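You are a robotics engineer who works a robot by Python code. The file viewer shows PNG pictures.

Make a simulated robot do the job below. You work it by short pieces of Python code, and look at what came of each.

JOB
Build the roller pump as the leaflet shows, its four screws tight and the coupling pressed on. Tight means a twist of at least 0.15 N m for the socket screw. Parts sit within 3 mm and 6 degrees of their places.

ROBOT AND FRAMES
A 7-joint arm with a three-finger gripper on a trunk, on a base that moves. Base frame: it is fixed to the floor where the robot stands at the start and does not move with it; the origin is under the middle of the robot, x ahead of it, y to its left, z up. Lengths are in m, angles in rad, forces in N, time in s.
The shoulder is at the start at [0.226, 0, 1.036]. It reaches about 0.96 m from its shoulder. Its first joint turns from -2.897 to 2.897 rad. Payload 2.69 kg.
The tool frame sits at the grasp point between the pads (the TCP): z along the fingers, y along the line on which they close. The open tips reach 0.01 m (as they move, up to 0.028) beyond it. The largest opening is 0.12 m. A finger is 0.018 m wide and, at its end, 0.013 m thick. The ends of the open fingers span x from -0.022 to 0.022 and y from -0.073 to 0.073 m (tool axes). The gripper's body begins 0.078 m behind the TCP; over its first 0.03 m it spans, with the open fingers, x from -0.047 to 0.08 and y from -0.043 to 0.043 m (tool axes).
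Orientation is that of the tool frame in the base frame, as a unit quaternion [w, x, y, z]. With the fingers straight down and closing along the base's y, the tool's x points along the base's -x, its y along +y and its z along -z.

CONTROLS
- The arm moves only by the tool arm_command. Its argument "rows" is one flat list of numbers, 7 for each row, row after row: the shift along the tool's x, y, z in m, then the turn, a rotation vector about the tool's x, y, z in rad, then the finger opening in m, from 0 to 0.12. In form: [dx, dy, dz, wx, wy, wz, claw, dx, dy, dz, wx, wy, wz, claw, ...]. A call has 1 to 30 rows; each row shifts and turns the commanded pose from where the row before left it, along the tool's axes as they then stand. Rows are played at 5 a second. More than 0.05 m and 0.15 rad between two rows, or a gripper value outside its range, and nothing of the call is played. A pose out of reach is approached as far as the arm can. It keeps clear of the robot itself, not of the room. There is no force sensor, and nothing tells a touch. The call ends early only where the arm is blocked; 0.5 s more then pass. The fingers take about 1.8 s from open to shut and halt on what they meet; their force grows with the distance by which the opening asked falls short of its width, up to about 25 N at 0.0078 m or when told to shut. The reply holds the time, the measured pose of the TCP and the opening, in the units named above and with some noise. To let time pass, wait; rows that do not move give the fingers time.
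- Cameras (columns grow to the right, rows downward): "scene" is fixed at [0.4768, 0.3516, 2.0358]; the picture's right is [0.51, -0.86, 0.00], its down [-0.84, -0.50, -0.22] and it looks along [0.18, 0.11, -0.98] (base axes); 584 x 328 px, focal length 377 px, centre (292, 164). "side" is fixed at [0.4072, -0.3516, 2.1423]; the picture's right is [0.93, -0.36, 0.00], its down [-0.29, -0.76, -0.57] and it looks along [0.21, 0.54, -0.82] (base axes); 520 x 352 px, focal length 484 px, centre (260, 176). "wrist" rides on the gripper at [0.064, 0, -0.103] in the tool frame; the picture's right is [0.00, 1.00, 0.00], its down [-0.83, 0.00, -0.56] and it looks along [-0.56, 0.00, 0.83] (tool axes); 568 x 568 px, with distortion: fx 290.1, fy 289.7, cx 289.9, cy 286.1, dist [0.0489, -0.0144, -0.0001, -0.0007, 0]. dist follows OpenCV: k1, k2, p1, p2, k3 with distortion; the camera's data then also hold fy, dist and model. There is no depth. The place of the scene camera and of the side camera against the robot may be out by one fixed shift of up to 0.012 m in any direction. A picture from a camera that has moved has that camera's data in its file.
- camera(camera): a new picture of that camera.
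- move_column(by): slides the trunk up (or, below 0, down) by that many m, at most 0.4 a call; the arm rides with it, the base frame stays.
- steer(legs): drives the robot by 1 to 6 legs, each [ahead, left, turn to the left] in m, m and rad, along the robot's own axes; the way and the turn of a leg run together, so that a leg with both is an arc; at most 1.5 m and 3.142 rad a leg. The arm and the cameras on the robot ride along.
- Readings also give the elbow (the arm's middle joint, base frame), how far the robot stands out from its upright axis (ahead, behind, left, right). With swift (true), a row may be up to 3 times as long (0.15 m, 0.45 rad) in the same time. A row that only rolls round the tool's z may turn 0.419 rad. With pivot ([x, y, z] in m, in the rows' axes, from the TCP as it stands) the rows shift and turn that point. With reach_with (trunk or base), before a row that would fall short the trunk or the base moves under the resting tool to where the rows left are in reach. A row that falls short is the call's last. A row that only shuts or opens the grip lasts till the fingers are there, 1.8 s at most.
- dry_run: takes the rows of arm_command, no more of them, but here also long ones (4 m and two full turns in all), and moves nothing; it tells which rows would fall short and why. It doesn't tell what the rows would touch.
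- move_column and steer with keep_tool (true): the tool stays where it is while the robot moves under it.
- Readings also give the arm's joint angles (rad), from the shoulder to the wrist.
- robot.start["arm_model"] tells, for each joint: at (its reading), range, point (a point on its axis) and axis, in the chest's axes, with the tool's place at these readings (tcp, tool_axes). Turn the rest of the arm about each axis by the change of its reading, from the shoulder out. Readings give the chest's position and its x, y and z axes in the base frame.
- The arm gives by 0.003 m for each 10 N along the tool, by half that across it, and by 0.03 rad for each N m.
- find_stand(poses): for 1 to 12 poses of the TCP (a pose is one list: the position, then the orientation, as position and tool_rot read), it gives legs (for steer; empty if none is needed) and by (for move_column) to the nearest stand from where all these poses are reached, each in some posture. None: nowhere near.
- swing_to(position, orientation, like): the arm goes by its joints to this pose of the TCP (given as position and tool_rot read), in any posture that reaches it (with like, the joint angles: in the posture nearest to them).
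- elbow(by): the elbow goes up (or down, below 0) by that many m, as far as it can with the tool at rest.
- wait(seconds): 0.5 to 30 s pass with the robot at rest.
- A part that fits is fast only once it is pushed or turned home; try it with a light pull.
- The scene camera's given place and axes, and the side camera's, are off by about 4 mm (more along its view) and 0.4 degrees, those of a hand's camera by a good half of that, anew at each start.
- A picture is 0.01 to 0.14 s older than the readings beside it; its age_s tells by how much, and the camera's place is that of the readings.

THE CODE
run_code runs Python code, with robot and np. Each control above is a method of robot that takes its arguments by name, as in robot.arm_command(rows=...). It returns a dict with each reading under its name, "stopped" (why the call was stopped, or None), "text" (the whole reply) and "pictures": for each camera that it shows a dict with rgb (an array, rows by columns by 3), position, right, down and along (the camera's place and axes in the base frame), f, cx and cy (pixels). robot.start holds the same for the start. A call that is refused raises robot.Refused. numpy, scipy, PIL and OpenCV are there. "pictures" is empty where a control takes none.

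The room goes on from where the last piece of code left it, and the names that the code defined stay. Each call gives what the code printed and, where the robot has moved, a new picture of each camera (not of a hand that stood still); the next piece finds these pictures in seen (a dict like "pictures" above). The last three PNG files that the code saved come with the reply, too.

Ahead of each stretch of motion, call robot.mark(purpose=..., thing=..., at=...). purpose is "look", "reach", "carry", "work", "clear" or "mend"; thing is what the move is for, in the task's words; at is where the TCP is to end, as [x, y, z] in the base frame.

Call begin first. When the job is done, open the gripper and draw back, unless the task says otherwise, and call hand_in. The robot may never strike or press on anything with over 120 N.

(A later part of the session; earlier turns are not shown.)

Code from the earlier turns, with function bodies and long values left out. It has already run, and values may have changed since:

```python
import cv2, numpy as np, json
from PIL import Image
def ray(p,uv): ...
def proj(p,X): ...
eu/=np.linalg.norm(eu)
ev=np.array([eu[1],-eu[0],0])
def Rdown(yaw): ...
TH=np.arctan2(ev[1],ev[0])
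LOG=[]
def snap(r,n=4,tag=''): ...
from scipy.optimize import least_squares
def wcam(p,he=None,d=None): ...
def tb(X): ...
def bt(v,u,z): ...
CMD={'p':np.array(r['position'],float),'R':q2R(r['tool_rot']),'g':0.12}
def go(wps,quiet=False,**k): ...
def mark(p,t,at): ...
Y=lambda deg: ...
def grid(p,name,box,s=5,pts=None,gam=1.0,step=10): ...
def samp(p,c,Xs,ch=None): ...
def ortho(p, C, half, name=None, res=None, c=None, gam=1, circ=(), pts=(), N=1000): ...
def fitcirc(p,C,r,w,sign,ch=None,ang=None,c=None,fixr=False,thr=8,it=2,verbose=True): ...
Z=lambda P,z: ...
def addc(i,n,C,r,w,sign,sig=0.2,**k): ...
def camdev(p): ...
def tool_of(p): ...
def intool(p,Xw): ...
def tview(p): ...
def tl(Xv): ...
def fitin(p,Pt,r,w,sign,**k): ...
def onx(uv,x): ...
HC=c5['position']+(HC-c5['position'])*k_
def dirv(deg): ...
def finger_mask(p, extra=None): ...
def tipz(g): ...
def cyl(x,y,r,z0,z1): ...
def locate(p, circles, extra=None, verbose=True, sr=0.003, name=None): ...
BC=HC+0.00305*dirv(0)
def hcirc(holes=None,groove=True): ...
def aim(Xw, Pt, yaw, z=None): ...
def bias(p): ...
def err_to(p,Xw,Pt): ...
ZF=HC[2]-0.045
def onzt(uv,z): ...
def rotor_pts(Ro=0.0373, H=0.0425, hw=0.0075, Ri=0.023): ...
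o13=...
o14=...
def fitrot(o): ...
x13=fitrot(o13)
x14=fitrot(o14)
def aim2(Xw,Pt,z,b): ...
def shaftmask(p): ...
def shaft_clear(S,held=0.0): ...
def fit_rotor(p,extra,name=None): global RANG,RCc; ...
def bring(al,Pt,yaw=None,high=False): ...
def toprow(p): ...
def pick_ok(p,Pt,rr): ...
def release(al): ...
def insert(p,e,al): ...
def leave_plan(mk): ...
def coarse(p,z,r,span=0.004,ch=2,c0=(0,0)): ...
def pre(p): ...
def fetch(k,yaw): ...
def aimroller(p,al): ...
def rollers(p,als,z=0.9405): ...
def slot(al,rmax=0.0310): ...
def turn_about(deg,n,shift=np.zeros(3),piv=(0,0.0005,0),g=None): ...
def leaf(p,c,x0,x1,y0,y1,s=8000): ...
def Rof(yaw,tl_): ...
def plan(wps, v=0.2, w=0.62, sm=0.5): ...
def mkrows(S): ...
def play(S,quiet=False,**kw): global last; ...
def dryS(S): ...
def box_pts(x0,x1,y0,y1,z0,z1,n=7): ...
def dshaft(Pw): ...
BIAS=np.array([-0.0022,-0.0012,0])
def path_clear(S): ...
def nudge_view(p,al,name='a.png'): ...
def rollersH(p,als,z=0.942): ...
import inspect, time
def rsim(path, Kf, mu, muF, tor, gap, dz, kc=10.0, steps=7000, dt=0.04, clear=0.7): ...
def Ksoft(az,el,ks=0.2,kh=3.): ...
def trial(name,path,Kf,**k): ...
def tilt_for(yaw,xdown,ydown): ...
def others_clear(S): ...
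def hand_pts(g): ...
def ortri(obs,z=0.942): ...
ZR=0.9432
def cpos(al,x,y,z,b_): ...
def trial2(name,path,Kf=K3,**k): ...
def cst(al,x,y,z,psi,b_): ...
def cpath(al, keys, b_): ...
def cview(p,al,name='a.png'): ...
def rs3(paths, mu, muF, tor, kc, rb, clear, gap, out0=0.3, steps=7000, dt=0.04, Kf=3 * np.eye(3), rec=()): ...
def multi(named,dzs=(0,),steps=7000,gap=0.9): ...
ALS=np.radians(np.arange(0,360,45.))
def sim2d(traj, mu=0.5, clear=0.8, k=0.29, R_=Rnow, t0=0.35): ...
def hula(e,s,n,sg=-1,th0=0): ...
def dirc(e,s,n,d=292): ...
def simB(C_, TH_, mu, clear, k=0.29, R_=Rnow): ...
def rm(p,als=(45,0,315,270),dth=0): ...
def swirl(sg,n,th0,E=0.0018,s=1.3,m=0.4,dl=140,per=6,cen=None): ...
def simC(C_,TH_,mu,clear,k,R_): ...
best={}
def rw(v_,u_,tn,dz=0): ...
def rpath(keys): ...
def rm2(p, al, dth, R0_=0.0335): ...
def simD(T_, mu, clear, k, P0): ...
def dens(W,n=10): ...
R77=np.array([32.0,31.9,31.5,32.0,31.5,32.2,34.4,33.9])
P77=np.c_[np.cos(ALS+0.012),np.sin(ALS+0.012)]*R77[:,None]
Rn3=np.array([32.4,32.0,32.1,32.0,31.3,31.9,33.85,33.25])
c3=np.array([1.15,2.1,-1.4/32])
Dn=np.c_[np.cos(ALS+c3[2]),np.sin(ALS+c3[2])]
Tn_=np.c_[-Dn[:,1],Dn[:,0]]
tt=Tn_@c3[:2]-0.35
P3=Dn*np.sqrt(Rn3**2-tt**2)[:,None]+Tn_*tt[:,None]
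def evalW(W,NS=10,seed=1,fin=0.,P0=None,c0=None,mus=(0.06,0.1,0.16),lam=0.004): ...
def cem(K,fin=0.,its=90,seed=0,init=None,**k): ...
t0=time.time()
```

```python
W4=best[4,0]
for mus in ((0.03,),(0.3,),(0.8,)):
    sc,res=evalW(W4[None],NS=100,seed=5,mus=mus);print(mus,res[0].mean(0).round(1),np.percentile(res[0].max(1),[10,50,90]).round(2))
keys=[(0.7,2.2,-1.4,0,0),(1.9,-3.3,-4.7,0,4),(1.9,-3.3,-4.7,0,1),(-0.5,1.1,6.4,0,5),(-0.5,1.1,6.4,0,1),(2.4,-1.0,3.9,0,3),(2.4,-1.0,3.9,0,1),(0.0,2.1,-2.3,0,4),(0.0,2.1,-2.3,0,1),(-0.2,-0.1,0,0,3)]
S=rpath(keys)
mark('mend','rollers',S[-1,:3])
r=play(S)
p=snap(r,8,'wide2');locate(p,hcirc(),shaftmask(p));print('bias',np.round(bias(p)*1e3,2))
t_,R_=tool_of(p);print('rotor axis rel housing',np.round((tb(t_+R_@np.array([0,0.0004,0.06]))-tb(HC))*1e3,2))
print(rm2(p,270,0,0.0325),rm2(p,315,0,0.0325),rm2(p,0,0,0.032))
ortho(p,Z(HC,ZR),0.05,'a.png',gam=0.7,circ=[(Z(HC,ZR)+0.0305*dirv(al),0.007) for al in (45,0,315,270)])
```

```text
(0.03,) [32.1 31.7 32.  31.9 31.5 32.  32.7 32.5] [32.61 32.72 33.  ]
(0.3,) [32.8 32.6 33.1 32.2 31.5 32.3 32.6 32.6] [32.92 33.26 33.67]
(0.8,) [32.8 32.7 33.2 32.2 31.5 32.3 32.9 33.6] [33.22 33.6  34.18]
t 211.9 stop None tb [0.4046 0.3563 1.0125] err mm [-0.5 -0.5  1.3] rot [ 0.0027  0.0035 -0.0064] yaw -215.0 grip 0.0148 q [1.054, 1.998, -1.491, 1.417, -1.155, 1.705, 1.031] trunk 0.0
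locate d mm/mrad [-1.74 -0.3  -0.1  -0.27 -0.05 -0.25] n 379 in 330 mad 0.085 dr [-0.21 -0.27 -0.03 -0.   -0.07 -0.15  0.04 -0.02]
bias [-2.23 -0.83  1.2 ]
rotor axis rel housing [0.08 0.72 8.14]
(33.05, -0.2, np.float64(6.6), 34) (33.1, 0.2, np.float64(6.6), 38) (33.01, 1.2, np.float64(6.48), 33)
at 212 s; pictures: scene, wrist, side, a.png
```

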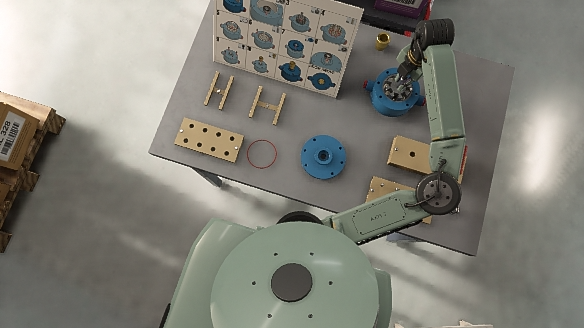

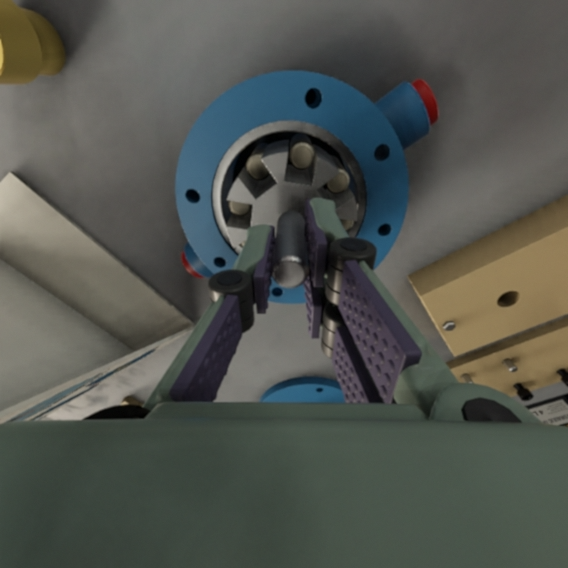

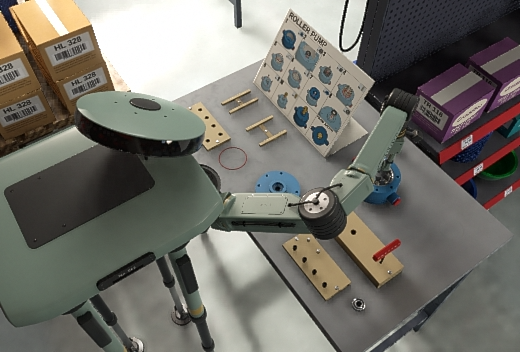

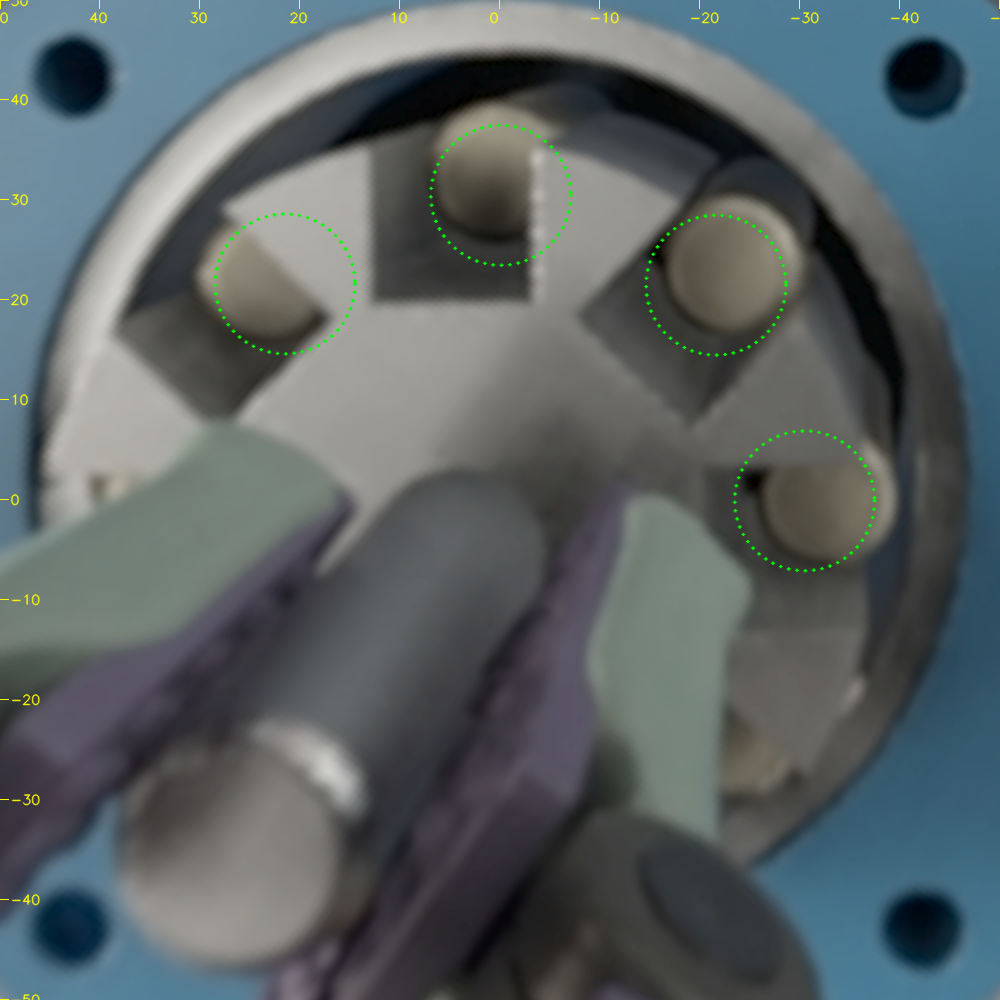

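```python
S=rpath([(-0.2,-0.1,0,0,0),(-0.2,-0.6,0,-4,2),(-0.2,-0.6,0,-10.5,3)])
mark('mend','rotor',S[-1,:3])
r=play(S)
p=snap(r,6,'rotor down1');locate(p,hcirc(),shaftmask(p));print('bias',np.round(bias(p)*1e3,2),'z',tool_of(p)[0][2])
t_,R_=tool_of(p);print('rotor axis rel housing',np.round((tb(t_+R_@np.array([0,0.0004,0.06]))-tb(HC))*1e3,2))
```

```text
t 213.1 stop None tb [0.4056 0.3559 1.0006] err mm [ 0.5 -0.1 -0.1] rot [ 0.0027  0.0035 -0.0064] yaw -215.0 grip 0.0148 q [1.059, 1.984, -1.501, 1.436, -1.166, 1.688, 1.038] trunk 0.0
locate d mm/mrad [-2.61 -0.9  -0.03  0.3   0.97 -0.82] n 365 in 316 mad 0.086 dr [-0.18 -0.29 -0.05 -0.   -0.05 -0.13  0.04 -0.13]
bias [-2.11 -1.04 -0.13] z 1.0005659922727945
rotor axis rel housing [ 0.09  0.03 -3.69]
at 213 s; pictures: scene, wrist, side
```

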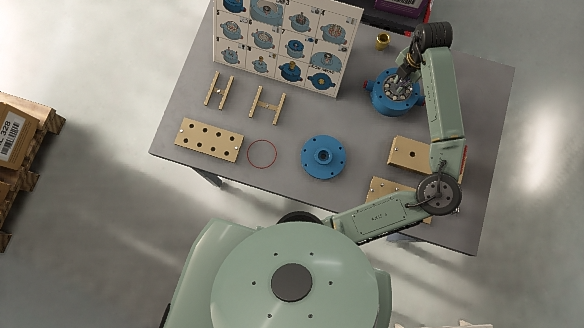

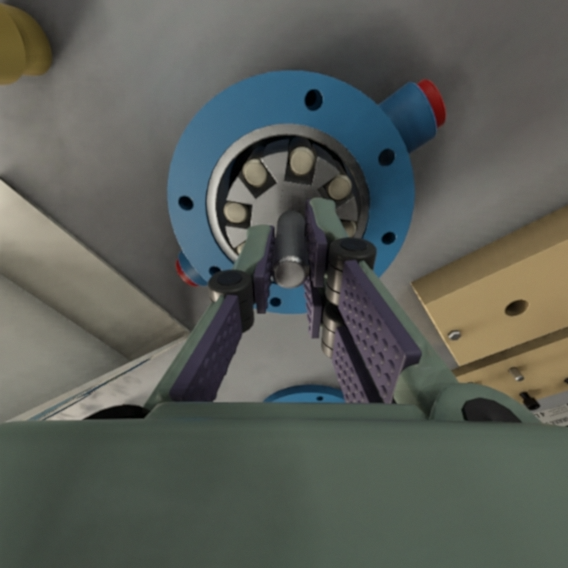

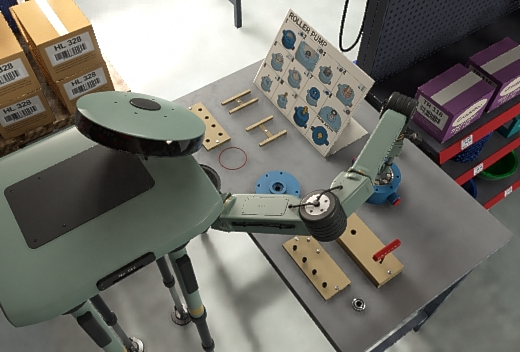

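```python
S=rpath([(-0.2,-0.6,0,-10.5,0),(-0.2,-0.5,0,-20.5,4)])
r=play(S)
p=snap(r,8,'rotor home2');locate(p,hcirc(),shaftmask(p));print('bias',np.round(bias(p)*1e3,2),'z',tool_of(p)[0][2],'was',tool_of(LOG[77])[0][2])
t_,R_=tool_of(p);print('rotor axis rel housing',np.round((tb(t_+R_@np.array([0,0.0004,0.06]))-tb(HC))*1e3,2));rm(p)
ortho(p,Z(HC,ZR),0.05,'a.png',gam=0.7,circ=[(Z(HC,ZR)+0.0305*dirv(al),0.007) for al in (45,0,315,270)])
```

```text
t 214.1 stop None tb [0.4032 0.3555 0.9972] err mm [-1.8 -1.2  6.5] rot [ 0.0023  0.0016 -0.0064] yaw -215.0 grip 0.0148 q [1.063, 1.977, -1.504, 1.447, -1.171, 1.679, 1.042] trunk 0.0
locate d mm/mrad [-1.23 -0.35 -0.87  2.26  1.16 -1.14] n 359 in 312 mad 0.091 dr [-0.13 -0.32 -0.02 -0.   -0.04 -0.12  0.01 -0.18]
bias [-3.01 -1.59  5.63] z 0.9963295870972118 was 0.9947600038859055
rotor axis rel housing [-0.78 -0.13 -7.93]
[(45, 32.13, 1.2, 75), (0, 32.37, 0.9, 76), (315, 32.71, -0.0, 68), (270, 32.6, 0.2, 50)]
at 214 s; pictures: scene, wrist, side, a.png
```

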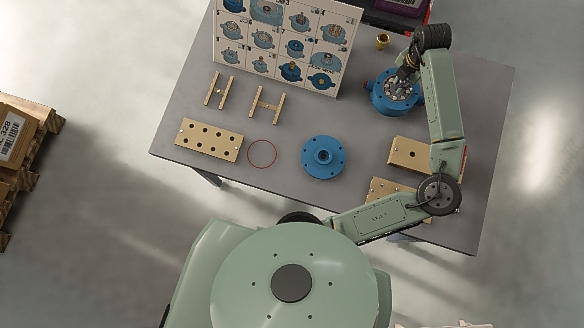

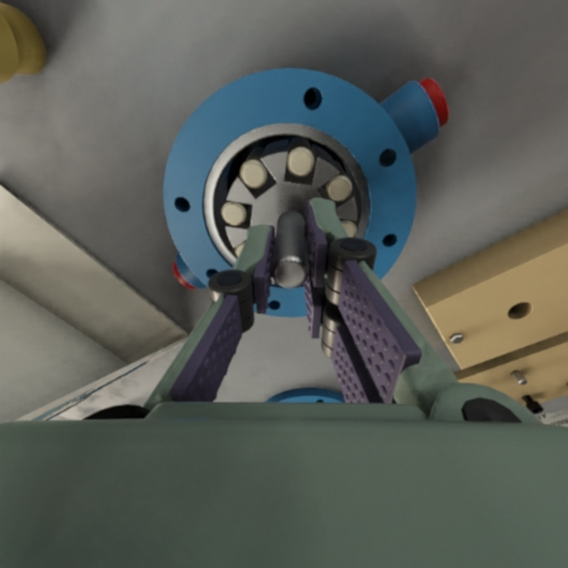

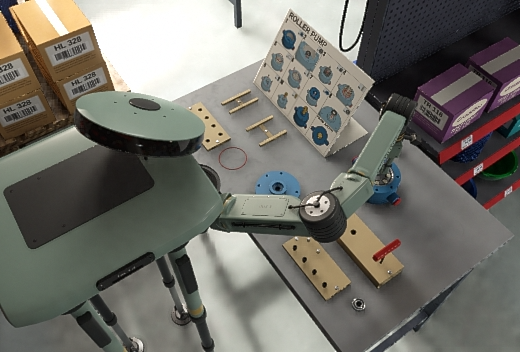

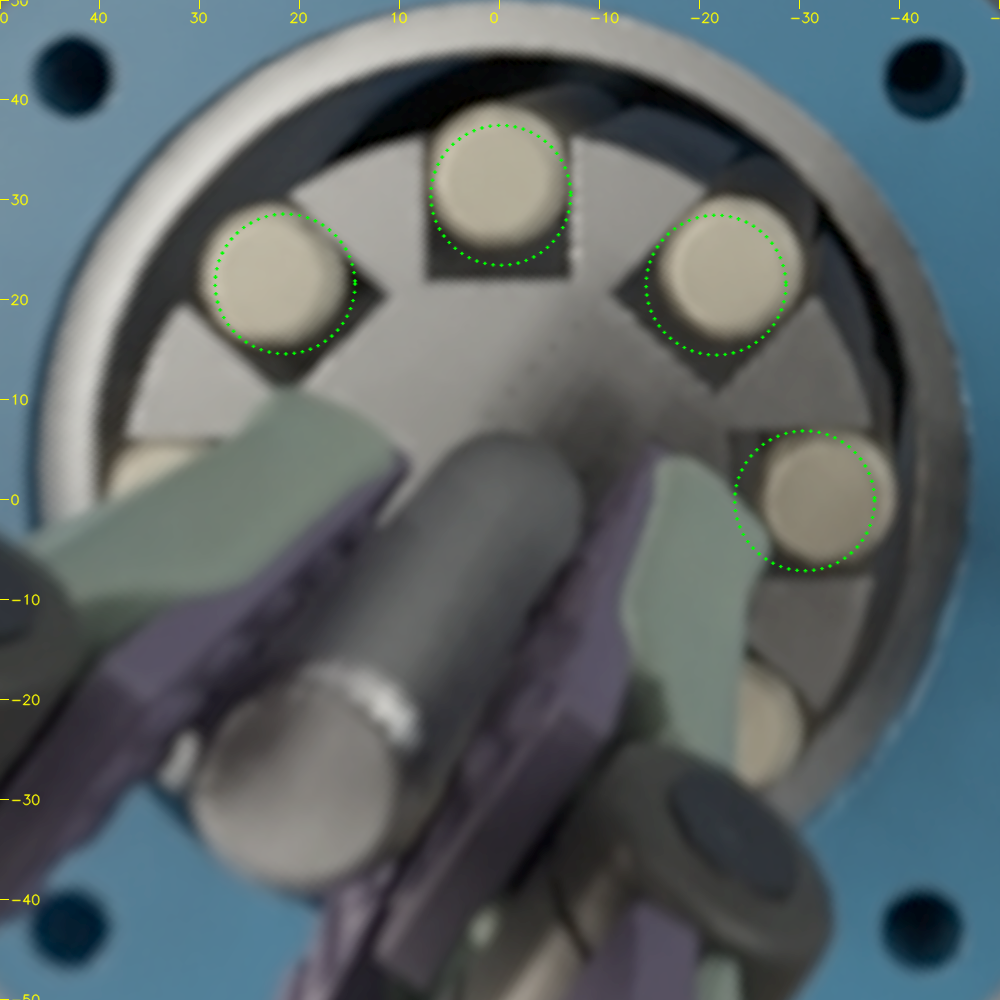

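```python
ims=[]
for i in (77,78,81,82):
    grid(LOG[i],'a.png',(235,140,345,300),5,gam=0.7);ims.append(np.array(Image.open('a.png')))
Image.fromarray(np.hstack(ims)).save('a.png')
for i in (77,78,79,80,81,82):
    l=LOG[i]
    try:
        C_,r_,E_=fitcirc(tview(l),Rdown(TH)@np.array([0,0.0004,-0.003]),0.0065,0.0012,0,verbose=False);print(l['tag'],np.round(tl(C_)*1e3,2),round(r_*1e3,2),len(E_))
    except Exception as ex: print(ex)
```

```text
shaft held [-0.75 -0.1  -3.  ] 6.43 63
swirl1 [ 0.19 -0.48 -3.  ] 6.6 74
wide1 [ 0.08 -0.56 -3.  ] 6.62 68
wide2 [ 0.03 -0.52 -3.  ] 6.62 66
rotor down1 [ 0.17 -0.32 -3.  ] 6.48 65
rotor home2 [ 0.02 -0.43 -3.  ] 6.64 65
at 214 s; pictures: none, as the robot has not moved
```

View /tmp/a.png

```text
The path /tmp/a.png does not exist. Please provide a valid path.
```

```python
Image.fromarray(np.hstack(ims)).save('b.png')
import os;print(os.getcwd())
```

```text
/workdir/runs/start0
at 214 s; pictures: none, as the robot has not moved
```

```python
ims=[]
for i in (77,78,81,82):
    grid(LOG[i],'a.png',(235,150,345,300),4,gam=0.7);ims.append(np.array(Image.open('a.png')))
Image.fromarray(np.vstack([np.hstack(ims[:2]),np.hstack(ims[2:])])).save('a.png')
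```

```text
at 214 s; pictures: a.png
```

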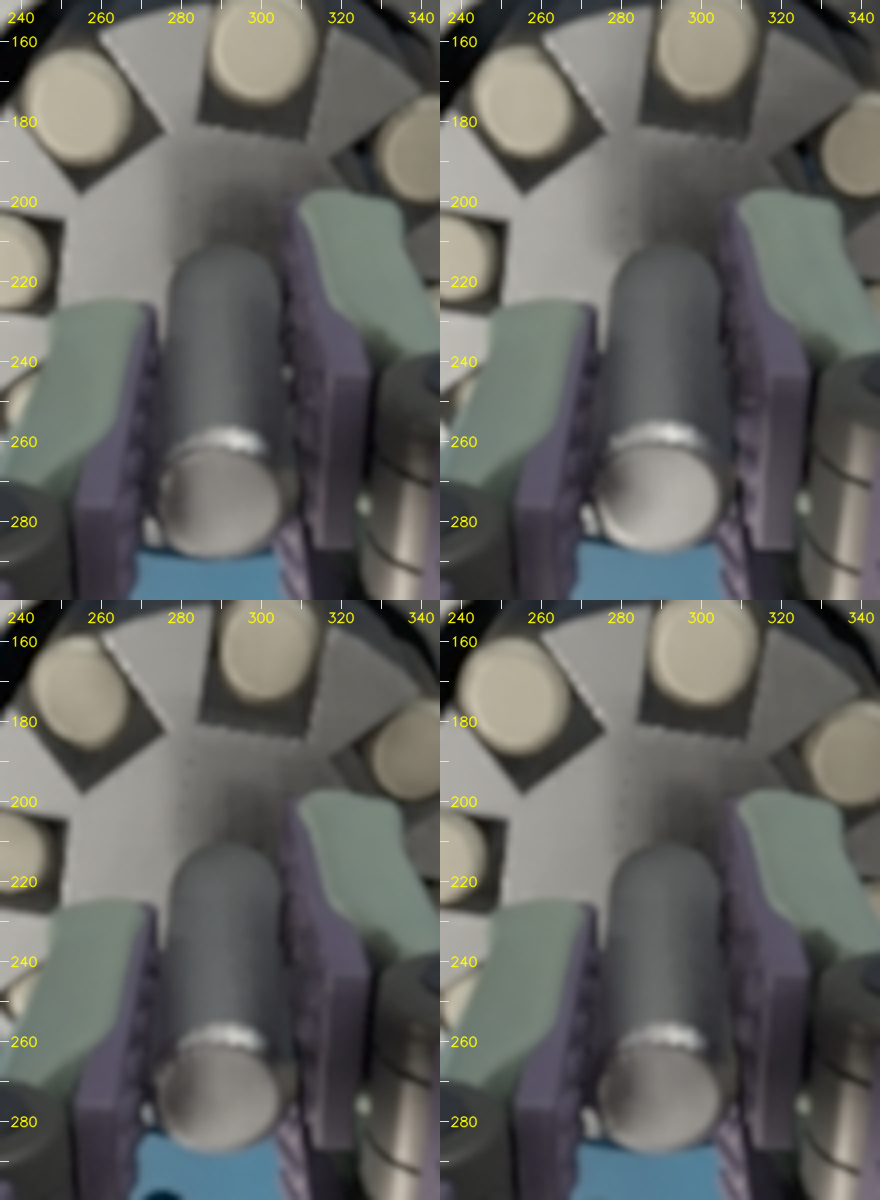

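```python
mark('clear','rotor',Z(CMD['p'],1.045))
r=go([(CMD['p']+[0,0,0.002],None,0.03),(Z(CMD['p'],1.045),Y(-218),0.075,0.09)],sm=0.3)
p=snap(r,10,'rollers final');locate(p,hcirc(),shaftmask(p));print('bias',np.round(bias(p)*1e3,2));rm(p,(0,45,90,135,180,225,270,315))
ortho(p,Z(HC,ZR),0.05,'a.png',gam=0.7,circ=[(Z(HC,ZR)+0.0305*dirv(al),0.007) for al in range(0,360,45)])
ortho(LOG[60],Z(HC,ZR),0.05,'b.png',gam=0.7,circ=[(Z(HC,ZR)+0.0305*dirv(al),0.007) for al in range(0,360,45)])
```

```text
t 216.7 stop None tb [0.4041 0.3555 1.043 ] err mm [-0.9 -1.  -2. ] rot [ 0.0015 -0.0024 -0.0011] yaw -218.0 grip 0.0753 q [1.038, 2.039, -1.473, 1.356, -1.126, 1.749, 1.051] trunk 0.0
locate d mm/mrad [-0.54 -0.28  0.86  0.72  6.04  0.66] n 502 in 420 mad 0.086 dr [ 0.   -0.3  -0.11 -0.27 -0.12 -0.21  0.03 -0.02]
bias [-1.43 -1.31 -1.14]
[(0, 32.47, 0.4, 74), (45, 32.15, 0.9, 70), (90, 32.82, 0.9, 61), (135, 32.31, 0.4, 38), (180, 31.72, 0.1, 68), (225, 32.55, -0.3, 70), (270, 32.75, 0.0, 61), (315, 32.72, 0.0, 70)]
at 217 s; pictures: scene, wrist, side, a.png, b.png
```

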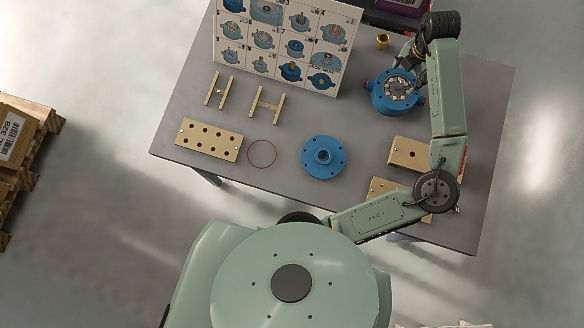

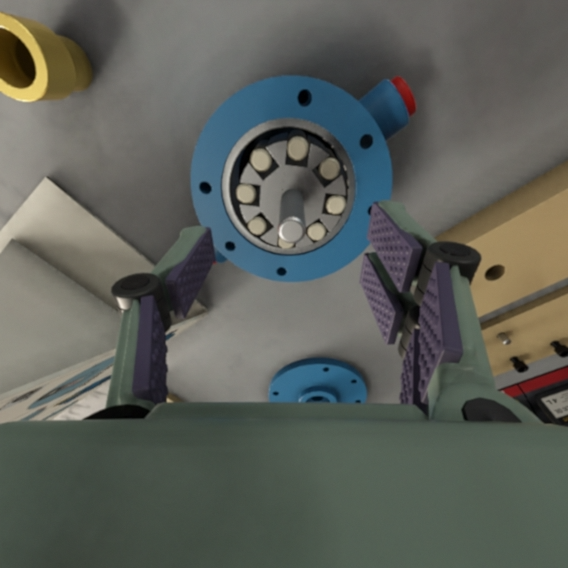

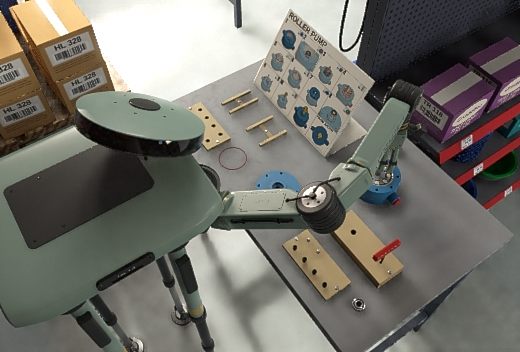

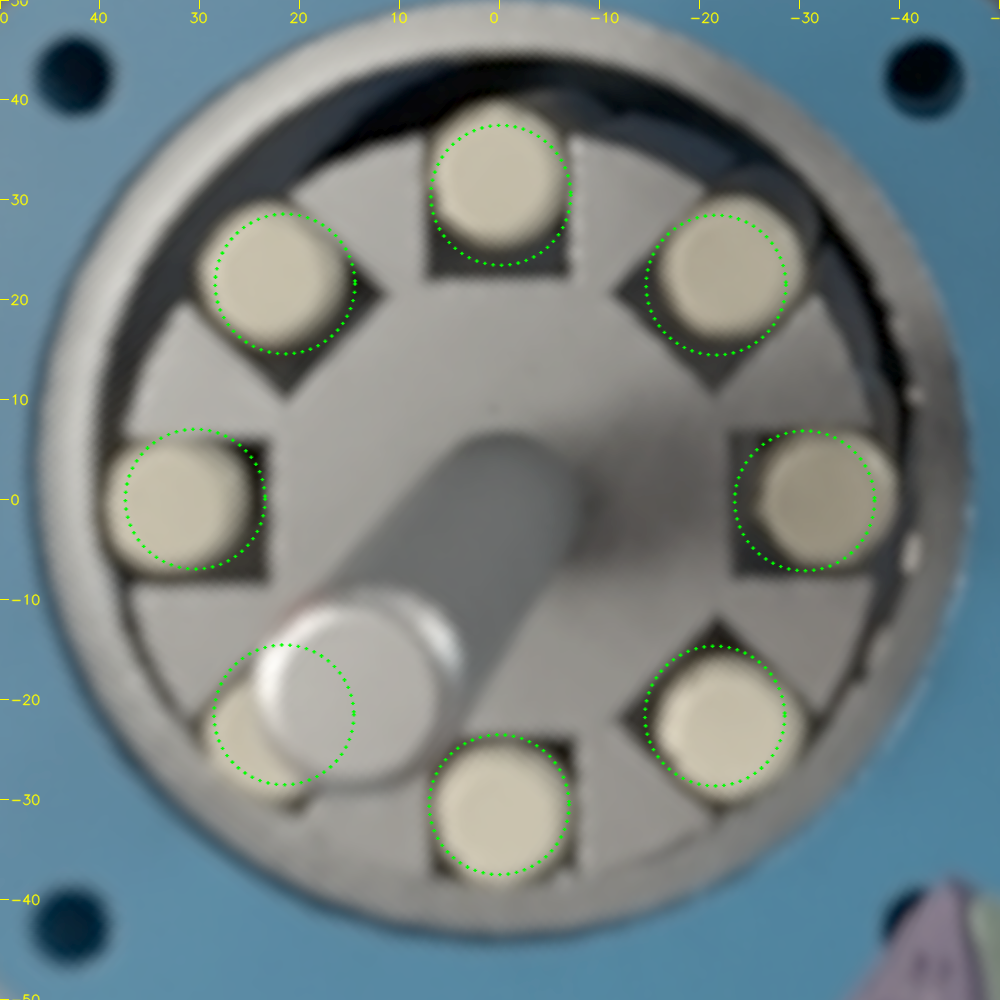

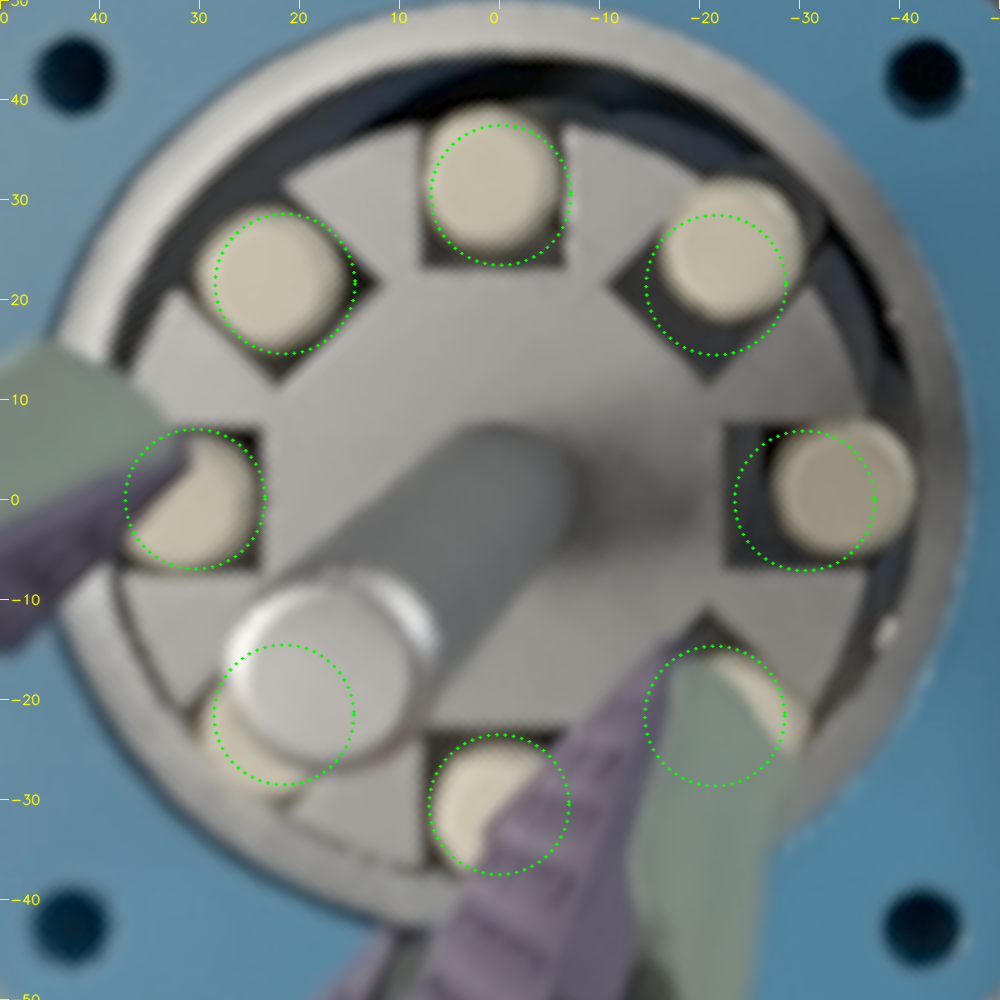

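```python
print(tb(wcam(p)['position']))
RGc=bt(0.0928,0.6955,0.8813)
ph=Z(RGc,0.935)
wps=[(bt(0.30,0.45,1.05),None,0.09),(Z(RGc,0.985)+0.02*dirv(-45),Y(-222),0.112),(ph,None,None,0.1)]
S=plan(wps,v=0.25);dryS(S)
mark('reach','O-ring',Z(RGc,0.902))
r=play(S);p=snap(r,8,'ring hover')
ortho(p,RGc,0.06,'a.png',circ=[(RGc,0.0461),(RGc,0.0431)])
```

```text
[0.4533 0.3159 1.1498]
15 every row is in reach
t 220.2 stop None tb [0.0932 0.6969 0.9342] err mm [ 0.1  1.5 -0.8] rot [-0.0029  0.0049 -0.0031] yaw -222.0 grip 0.1121 q [0.628, 1.943, -1.234, 2.421, -1.077, 1.501, 2.58] trunk 0.0
at 220 s; pictures: scene, wrist, side, a.png
```

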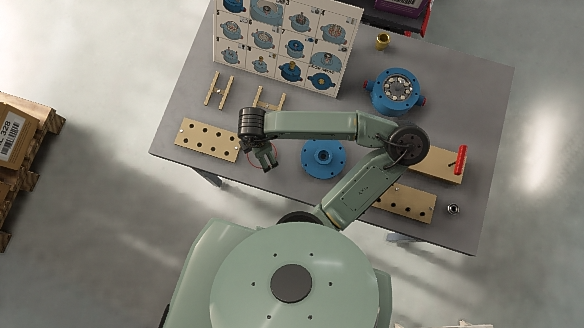

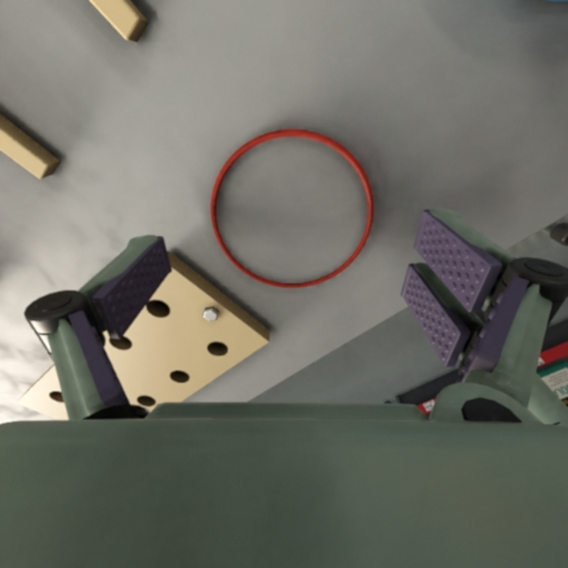

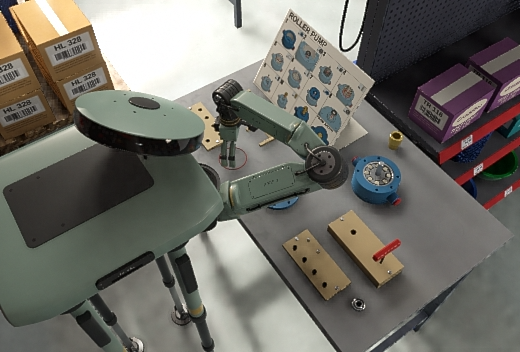

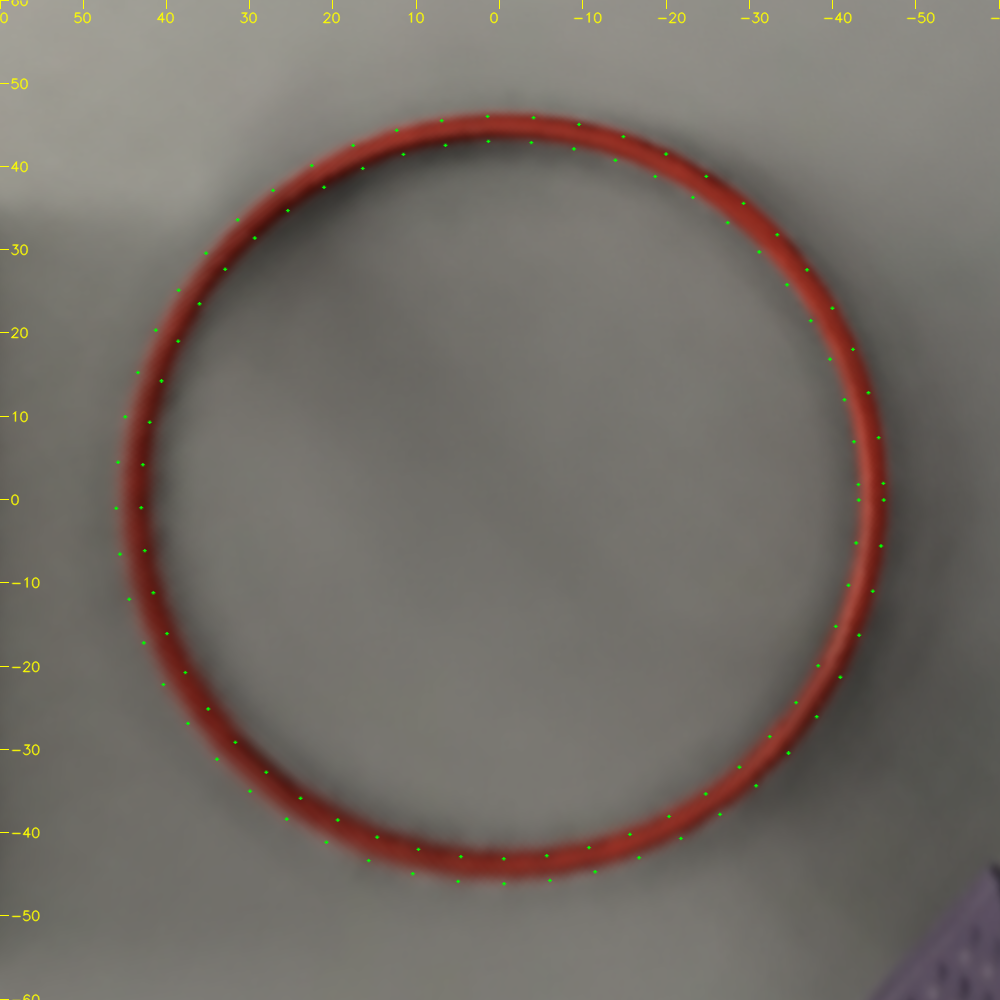

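```python
def ringfit(p,C,r=0.0445,w=0.003,ang=None,c=None,mask=True):
    c=wcam(p) if c is None else c;C=np.array(C,float);m=finger_mask(p)
    for it in range(2):
        an=np.radians(np.arange(0,360,3.));D=np.cos(an)[:,None]*ev+np.sin(an)[:,None]*eu;rr=np.linspace(r-w,r+w,41)
        Xs=C+rr[None,:,None]*D[:,None,:];g=samp(p,c,Xs,(1,-0.5,-0.5));g=np.nan_to_num(g);g0=np.maximum(g-0.45*g.max(1,keepdims=True),0)
        okk=(g.max(1)>20)&(g0[:,0]==0)&(g0[:,-1]==0);rc=(g0*rr).sum(1)/(g0.sum(1)+1e-9);E=(C+rc[:,None]*D)[okk]
        s=least_squares(lambda x:np.hypot(E[:,0]-x[0],E[:,1]-x[1])-x[2],np.r_[C[:2],r],loss='cauchy',f_scale=0.0002,x_scale=1e-3);C[:2]=s.x[:2];r=s.x[2]
    print('ring',tb(C),'R',round(r*1e3,2),'n',len(E),'mad',round(float(np.median(np.abs(s.fun)))*1e3,2),'in tool',np.round(intool(p,C)*1e3,2));return C,r,E
C_,r_,E_=ringfit(p,RGc)
it_=intool(p,C_);off=C_-tool_of(p)[0]
# ring centre under the tool axis, by the picture
rel=CMD['R']@np.array([it_[0],it_[1]-0.0004,0])
pg=Z(CMD['p']+0.7*rel,0.902)
r=go([(pg+[0,0,0.012],None,0.101,0.08),(pg,None,None,0.03)],sm=0.3)
p=snap(r,8,'ring pre');C_,r_,E_=ringfit(p,C_)
grid(p,'a.png',(120,110,470,400),3)
```

```text
ring [0.0934 0.6951 0.8813] R 44.39 n 120 mad 0.06 in tool [ 1.52  0.95 52.9 ]
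t 221.7 stop None tb [0.093  0.6952 0.9001] err mm [-0.5  0.6 -1.9] rot [-0.001  -0.0039 -0.0012] yaw -222.0 grip 0.1005 q [0.623, 1.925, -1.328, 2.466, -1.169, 1.442, 2.601] trunk 0.0
ring [0.0935 0.6948 0.8813] R 43.96 n 120 mad 0.07 in tool [ 0.56  0.05 18.8 ]
at 222 s; pictures: scene, wrist, side, a.png
```

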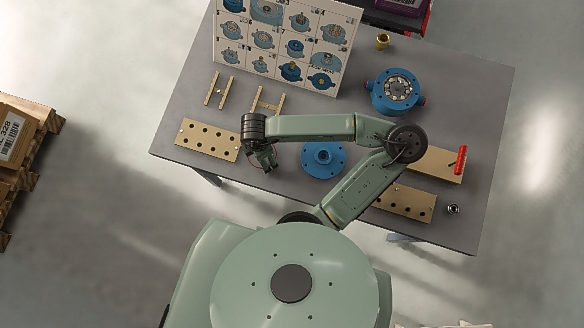

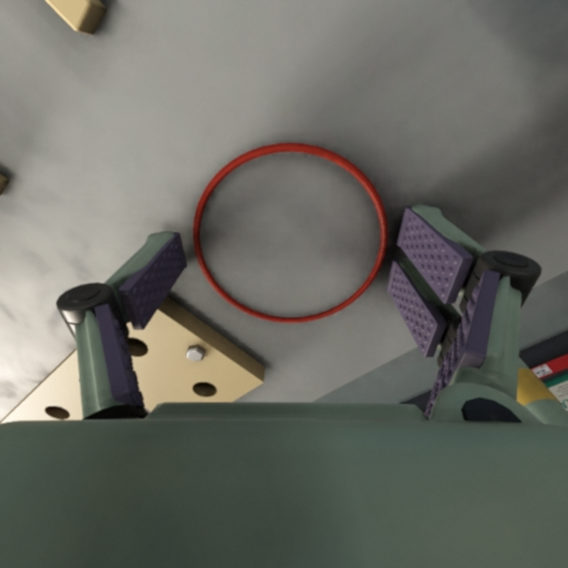

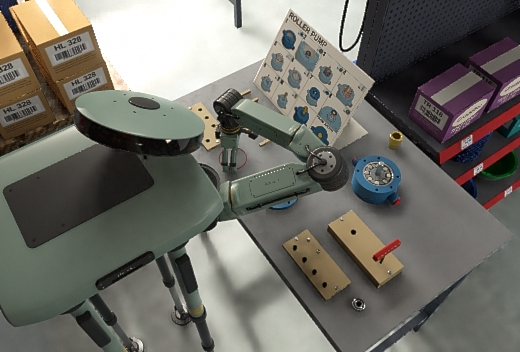

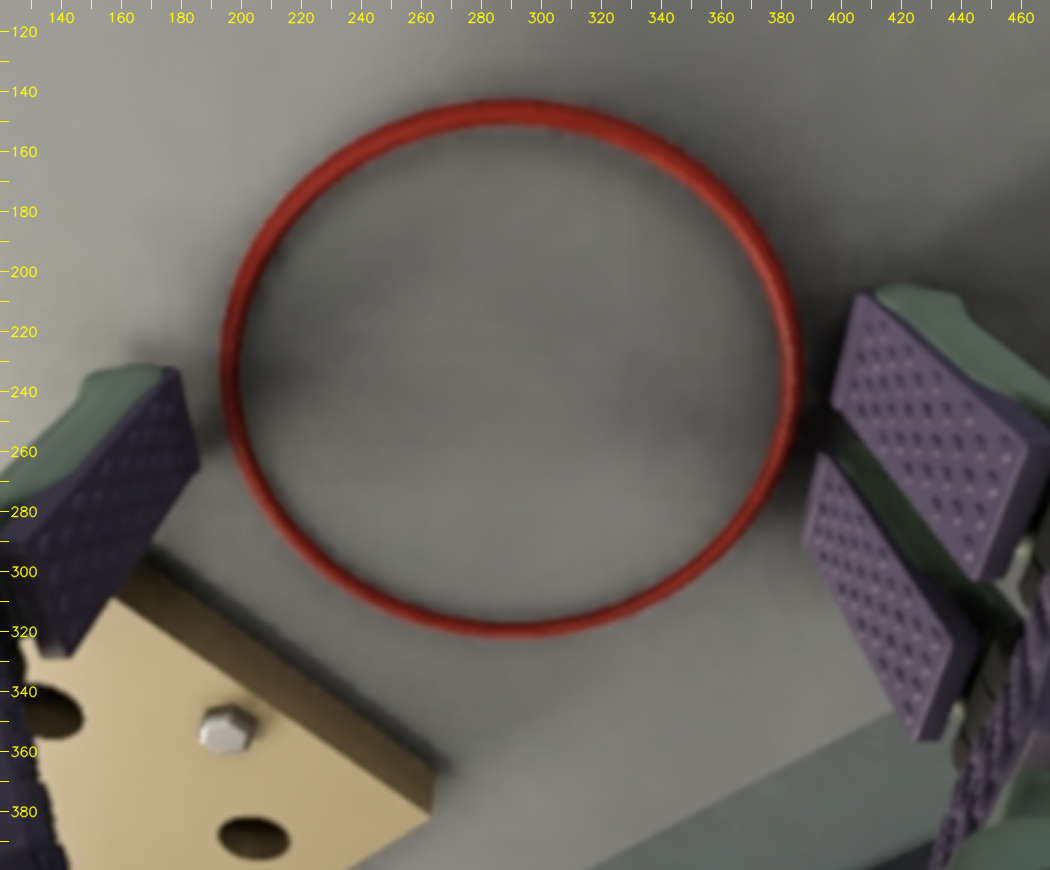

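```python
r=go([(None,None,0.094),(None,None,0.087)],sm=0.3)
p=snap(r,8,'ring held');C_,r_,E_=ringfit(p,C_)
grid(p,'a.png',(120,110,470,400),3)
```

```text
t 223.1 stop None tb [0.0933 0.6953 0.9001] err mm [-0.2  0.7 -1.9] rot [-0.0019  0.0005 -0.0031] yaw -222.0 grip 0.0927 q [0.621, 1.923, -1.332, 2.461, -1.164, 1.443, 2.595] trunk 0.0
ring [0.0935 0.6953 0.8813] R 44.21 n 120 mad 0.13 in tool [ 0.11 -0.23 18.8 ]
at 223 s; pictures: scene, wrist, side, a.png
```

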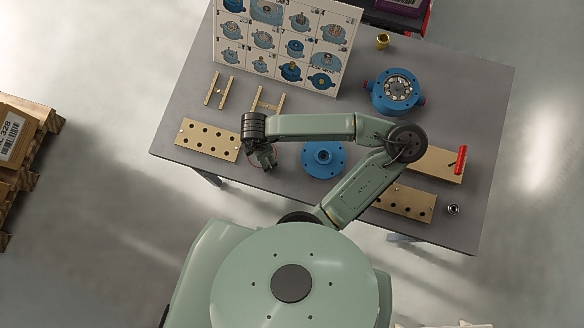

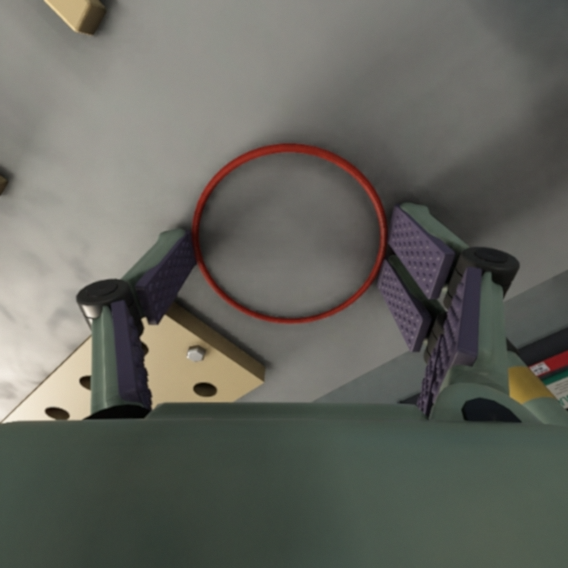

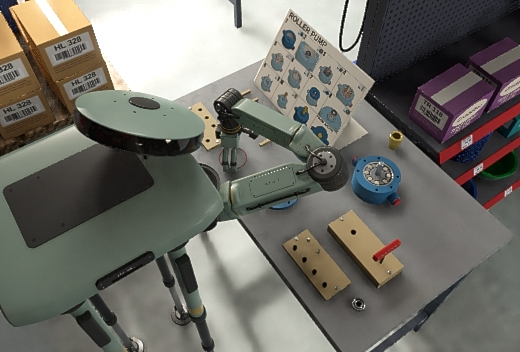

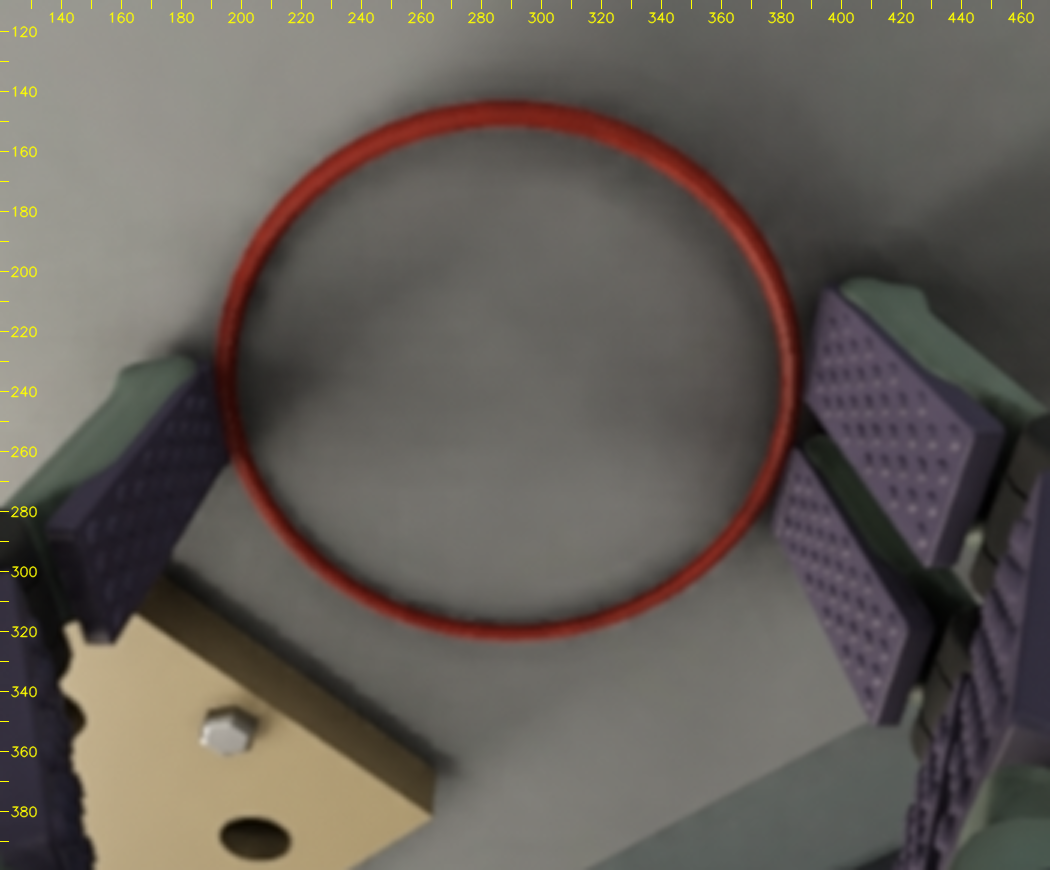

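```python
pr=Z(BC-BIAS,0.9443+0.0225)
mark('carry','O-ring',pr)
r=go([(CMD['p']+[0,0,0.012],None,None,0.05),(CMD['p']+[0,0,0.035]+0.003*dirv(-45),None,None,0.1)],sm=0.3)
p=snap(r,6,'ring up')
def ring3d(p,P0=(0,0,0.0196),R_=0.0445):
    tv=tview(p);C,r,E=ringfit(tv,Rdown(TH)@np.array(P0),c=wcam(tv));c=wcam(tv);uv=proj(c,E);o,v=ray(c,uv)
    def f(x):
        n=np.array([x[3],x[4],1]);n/=np.linalg.norm(n);t=((x[:3]-o)@n)/(v@n);return np.linalg.norm(o+v*t[:,None]-x[:3],axis=1)-R_
    s=least_squares(f,np.r_[C,0,0],loss='cauchy',f_scale=0.0002,x_scale=1e-3)
    print('ring in tool',np.round(tl(s.x[:3])*1e3,2),'tilt deg',np.round(np.degrees(tl([s.x[3],s.x[4],0])[:2]),2),'mad',round(float(np.median(np.abs(s.fun)))*1e3,3));return tl(s.x[:3])
ring3d(LOG[-3]);ring3d(LOG[-2]);PR=ring3d(p)
```

```text
t 224.4 stop None tb [0.0956 0.6934 0.9362] err mm [-0.1  1.  -0.8] rot [-0.0019  0.0005 -0.0031] yaw -222.0 grip 0.0927 q [0.644, 1.939, -1.227, 2.421, -1.075, 1.51, 2.566] trunk 0.0
ring [-0.688   0.2942 -0.0196] R 44.28 n 120 mad 0.1 in tool [ 0.11  0.06 19.6 ]
ring in tool [-0.22 -0.05 20.57] tilt deg [ 0.64 -0.41] mad 0.042
ring [-0.6876  0.2939 -0.0196] R 44.51 n 120 mad 0.11 in tool [-0.3  -0.25 19.6 ]
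ring in tool [-0.32 -0.43 19.98] tilt deg [ 0.71 -0.71] mad 0.06
ring [-0.6876  0.2938 -0.0196] R 44.52 n 120 mad 0.09 in tool [-0.25 -0.3  19.6 ]
ring in tool [-0.24 -0.42 19.92] tilt deg [ 0.68 -0.49] mad 0.058
at 224 s; pictures: scene, wrist, side
```

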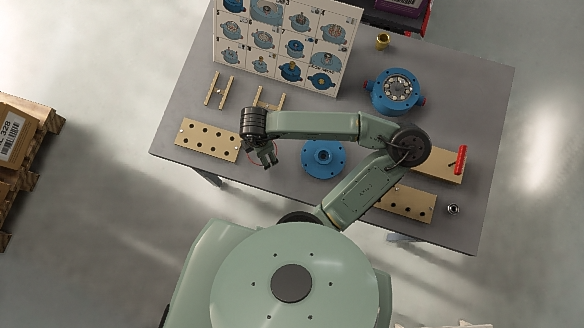

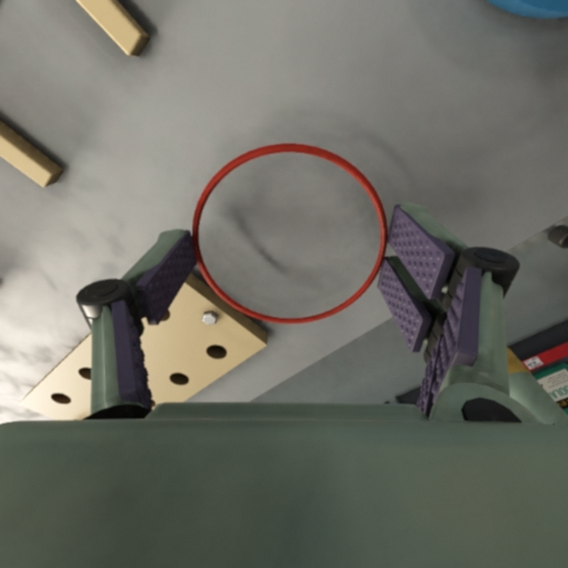

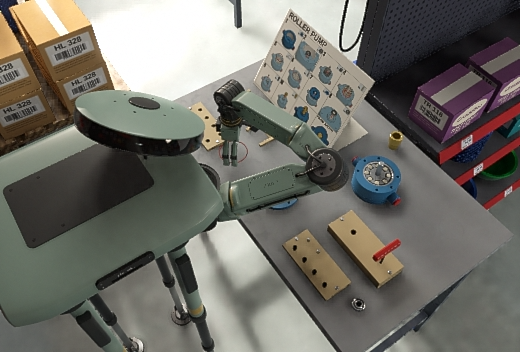

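```python
Rt=CMD['R'];ph=Z(BC-Rt@PR-BIAS,0.9735)
wps=[(bt(0.14,0.64,1.02),None,None,0.2),(bt(0.33,0.42,1.052),None,None,0.25),(Z(ph,1.045),None,None,0.2),(Z(ph,1.0),None,None,0.12),(ph,None,None,0.06)]
S=plan(wps);
rp_=np.array([s[:3]+BIAS+Rt@PR+0.0445*dirv(t) for s in np.array([S[i]+(S[i+1]-S[i])*f for i in range(len(S)-1) for f in (0,.25,.5,.75)]) for t in range(0,360,10)]);print('ring-shaft',dshaft(rp_),path_clear(S))
assert dshaft(rp_)>0.012
r=play(S);p=snap(r,8,'ring over')
def ringmask(p):
    return [cyl(PR[0]+0.0445*np.cos(t),PR[1]+0.0445*np.sin(t),0.003,PR[2]-0.002,PR[2]+0.002) for t in np.arange(0,6.28,0.08)]
PR=ring3d(p);locate(p,hcirc(groove=False),shaftmask(p)+ringmask(p),name='b.png');e=err_to(p,Z(BC,0.9443),PR);print('bias',np.round(bias(p)*1e3,2),'err',np.round(e*1e3,2))
ortho(p,Z(HC,0.9443),0.075,'a.png',gam=0.8,circ=[(BC,0.0472)])
```

```text
ring-shaft 0.026767296232212166 0.025797464499767858
t 228.2 stop None tb [0.4067 0.3563 0.9713] err mm [-1.1  0.3 -2.2] rot [-0.0019  0.0005 -0.0031] yaw -222.0 grip 0.0927 q [1.042, 1.801, -1.377, 1.47, -1.356, 1.784, 1.213] trunk 0.0
ring [-0.6877  0.294  -0.0196] R 44.51 n 111 mad 0.13 in tool [-0.2  -0.15 19.6 ]
ring in tool [-0.26 -0.31 20.05] tilt deg [ 0.94 -0.54] mad 0.066
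locate d mm/mrad [-1.41 -0.99  0.71 -0.77  2.94  0.66] n 225 in 217 mad 0.06 dr [-0.    0.    0.04 -0.15  0.02  0.    0.03]
bias [-2.48 -0.65 -1.49] err [ 0.42 -0.4  -7.66]
at 228 s; pictures: scene, wrist, side, b.png, a.png
```

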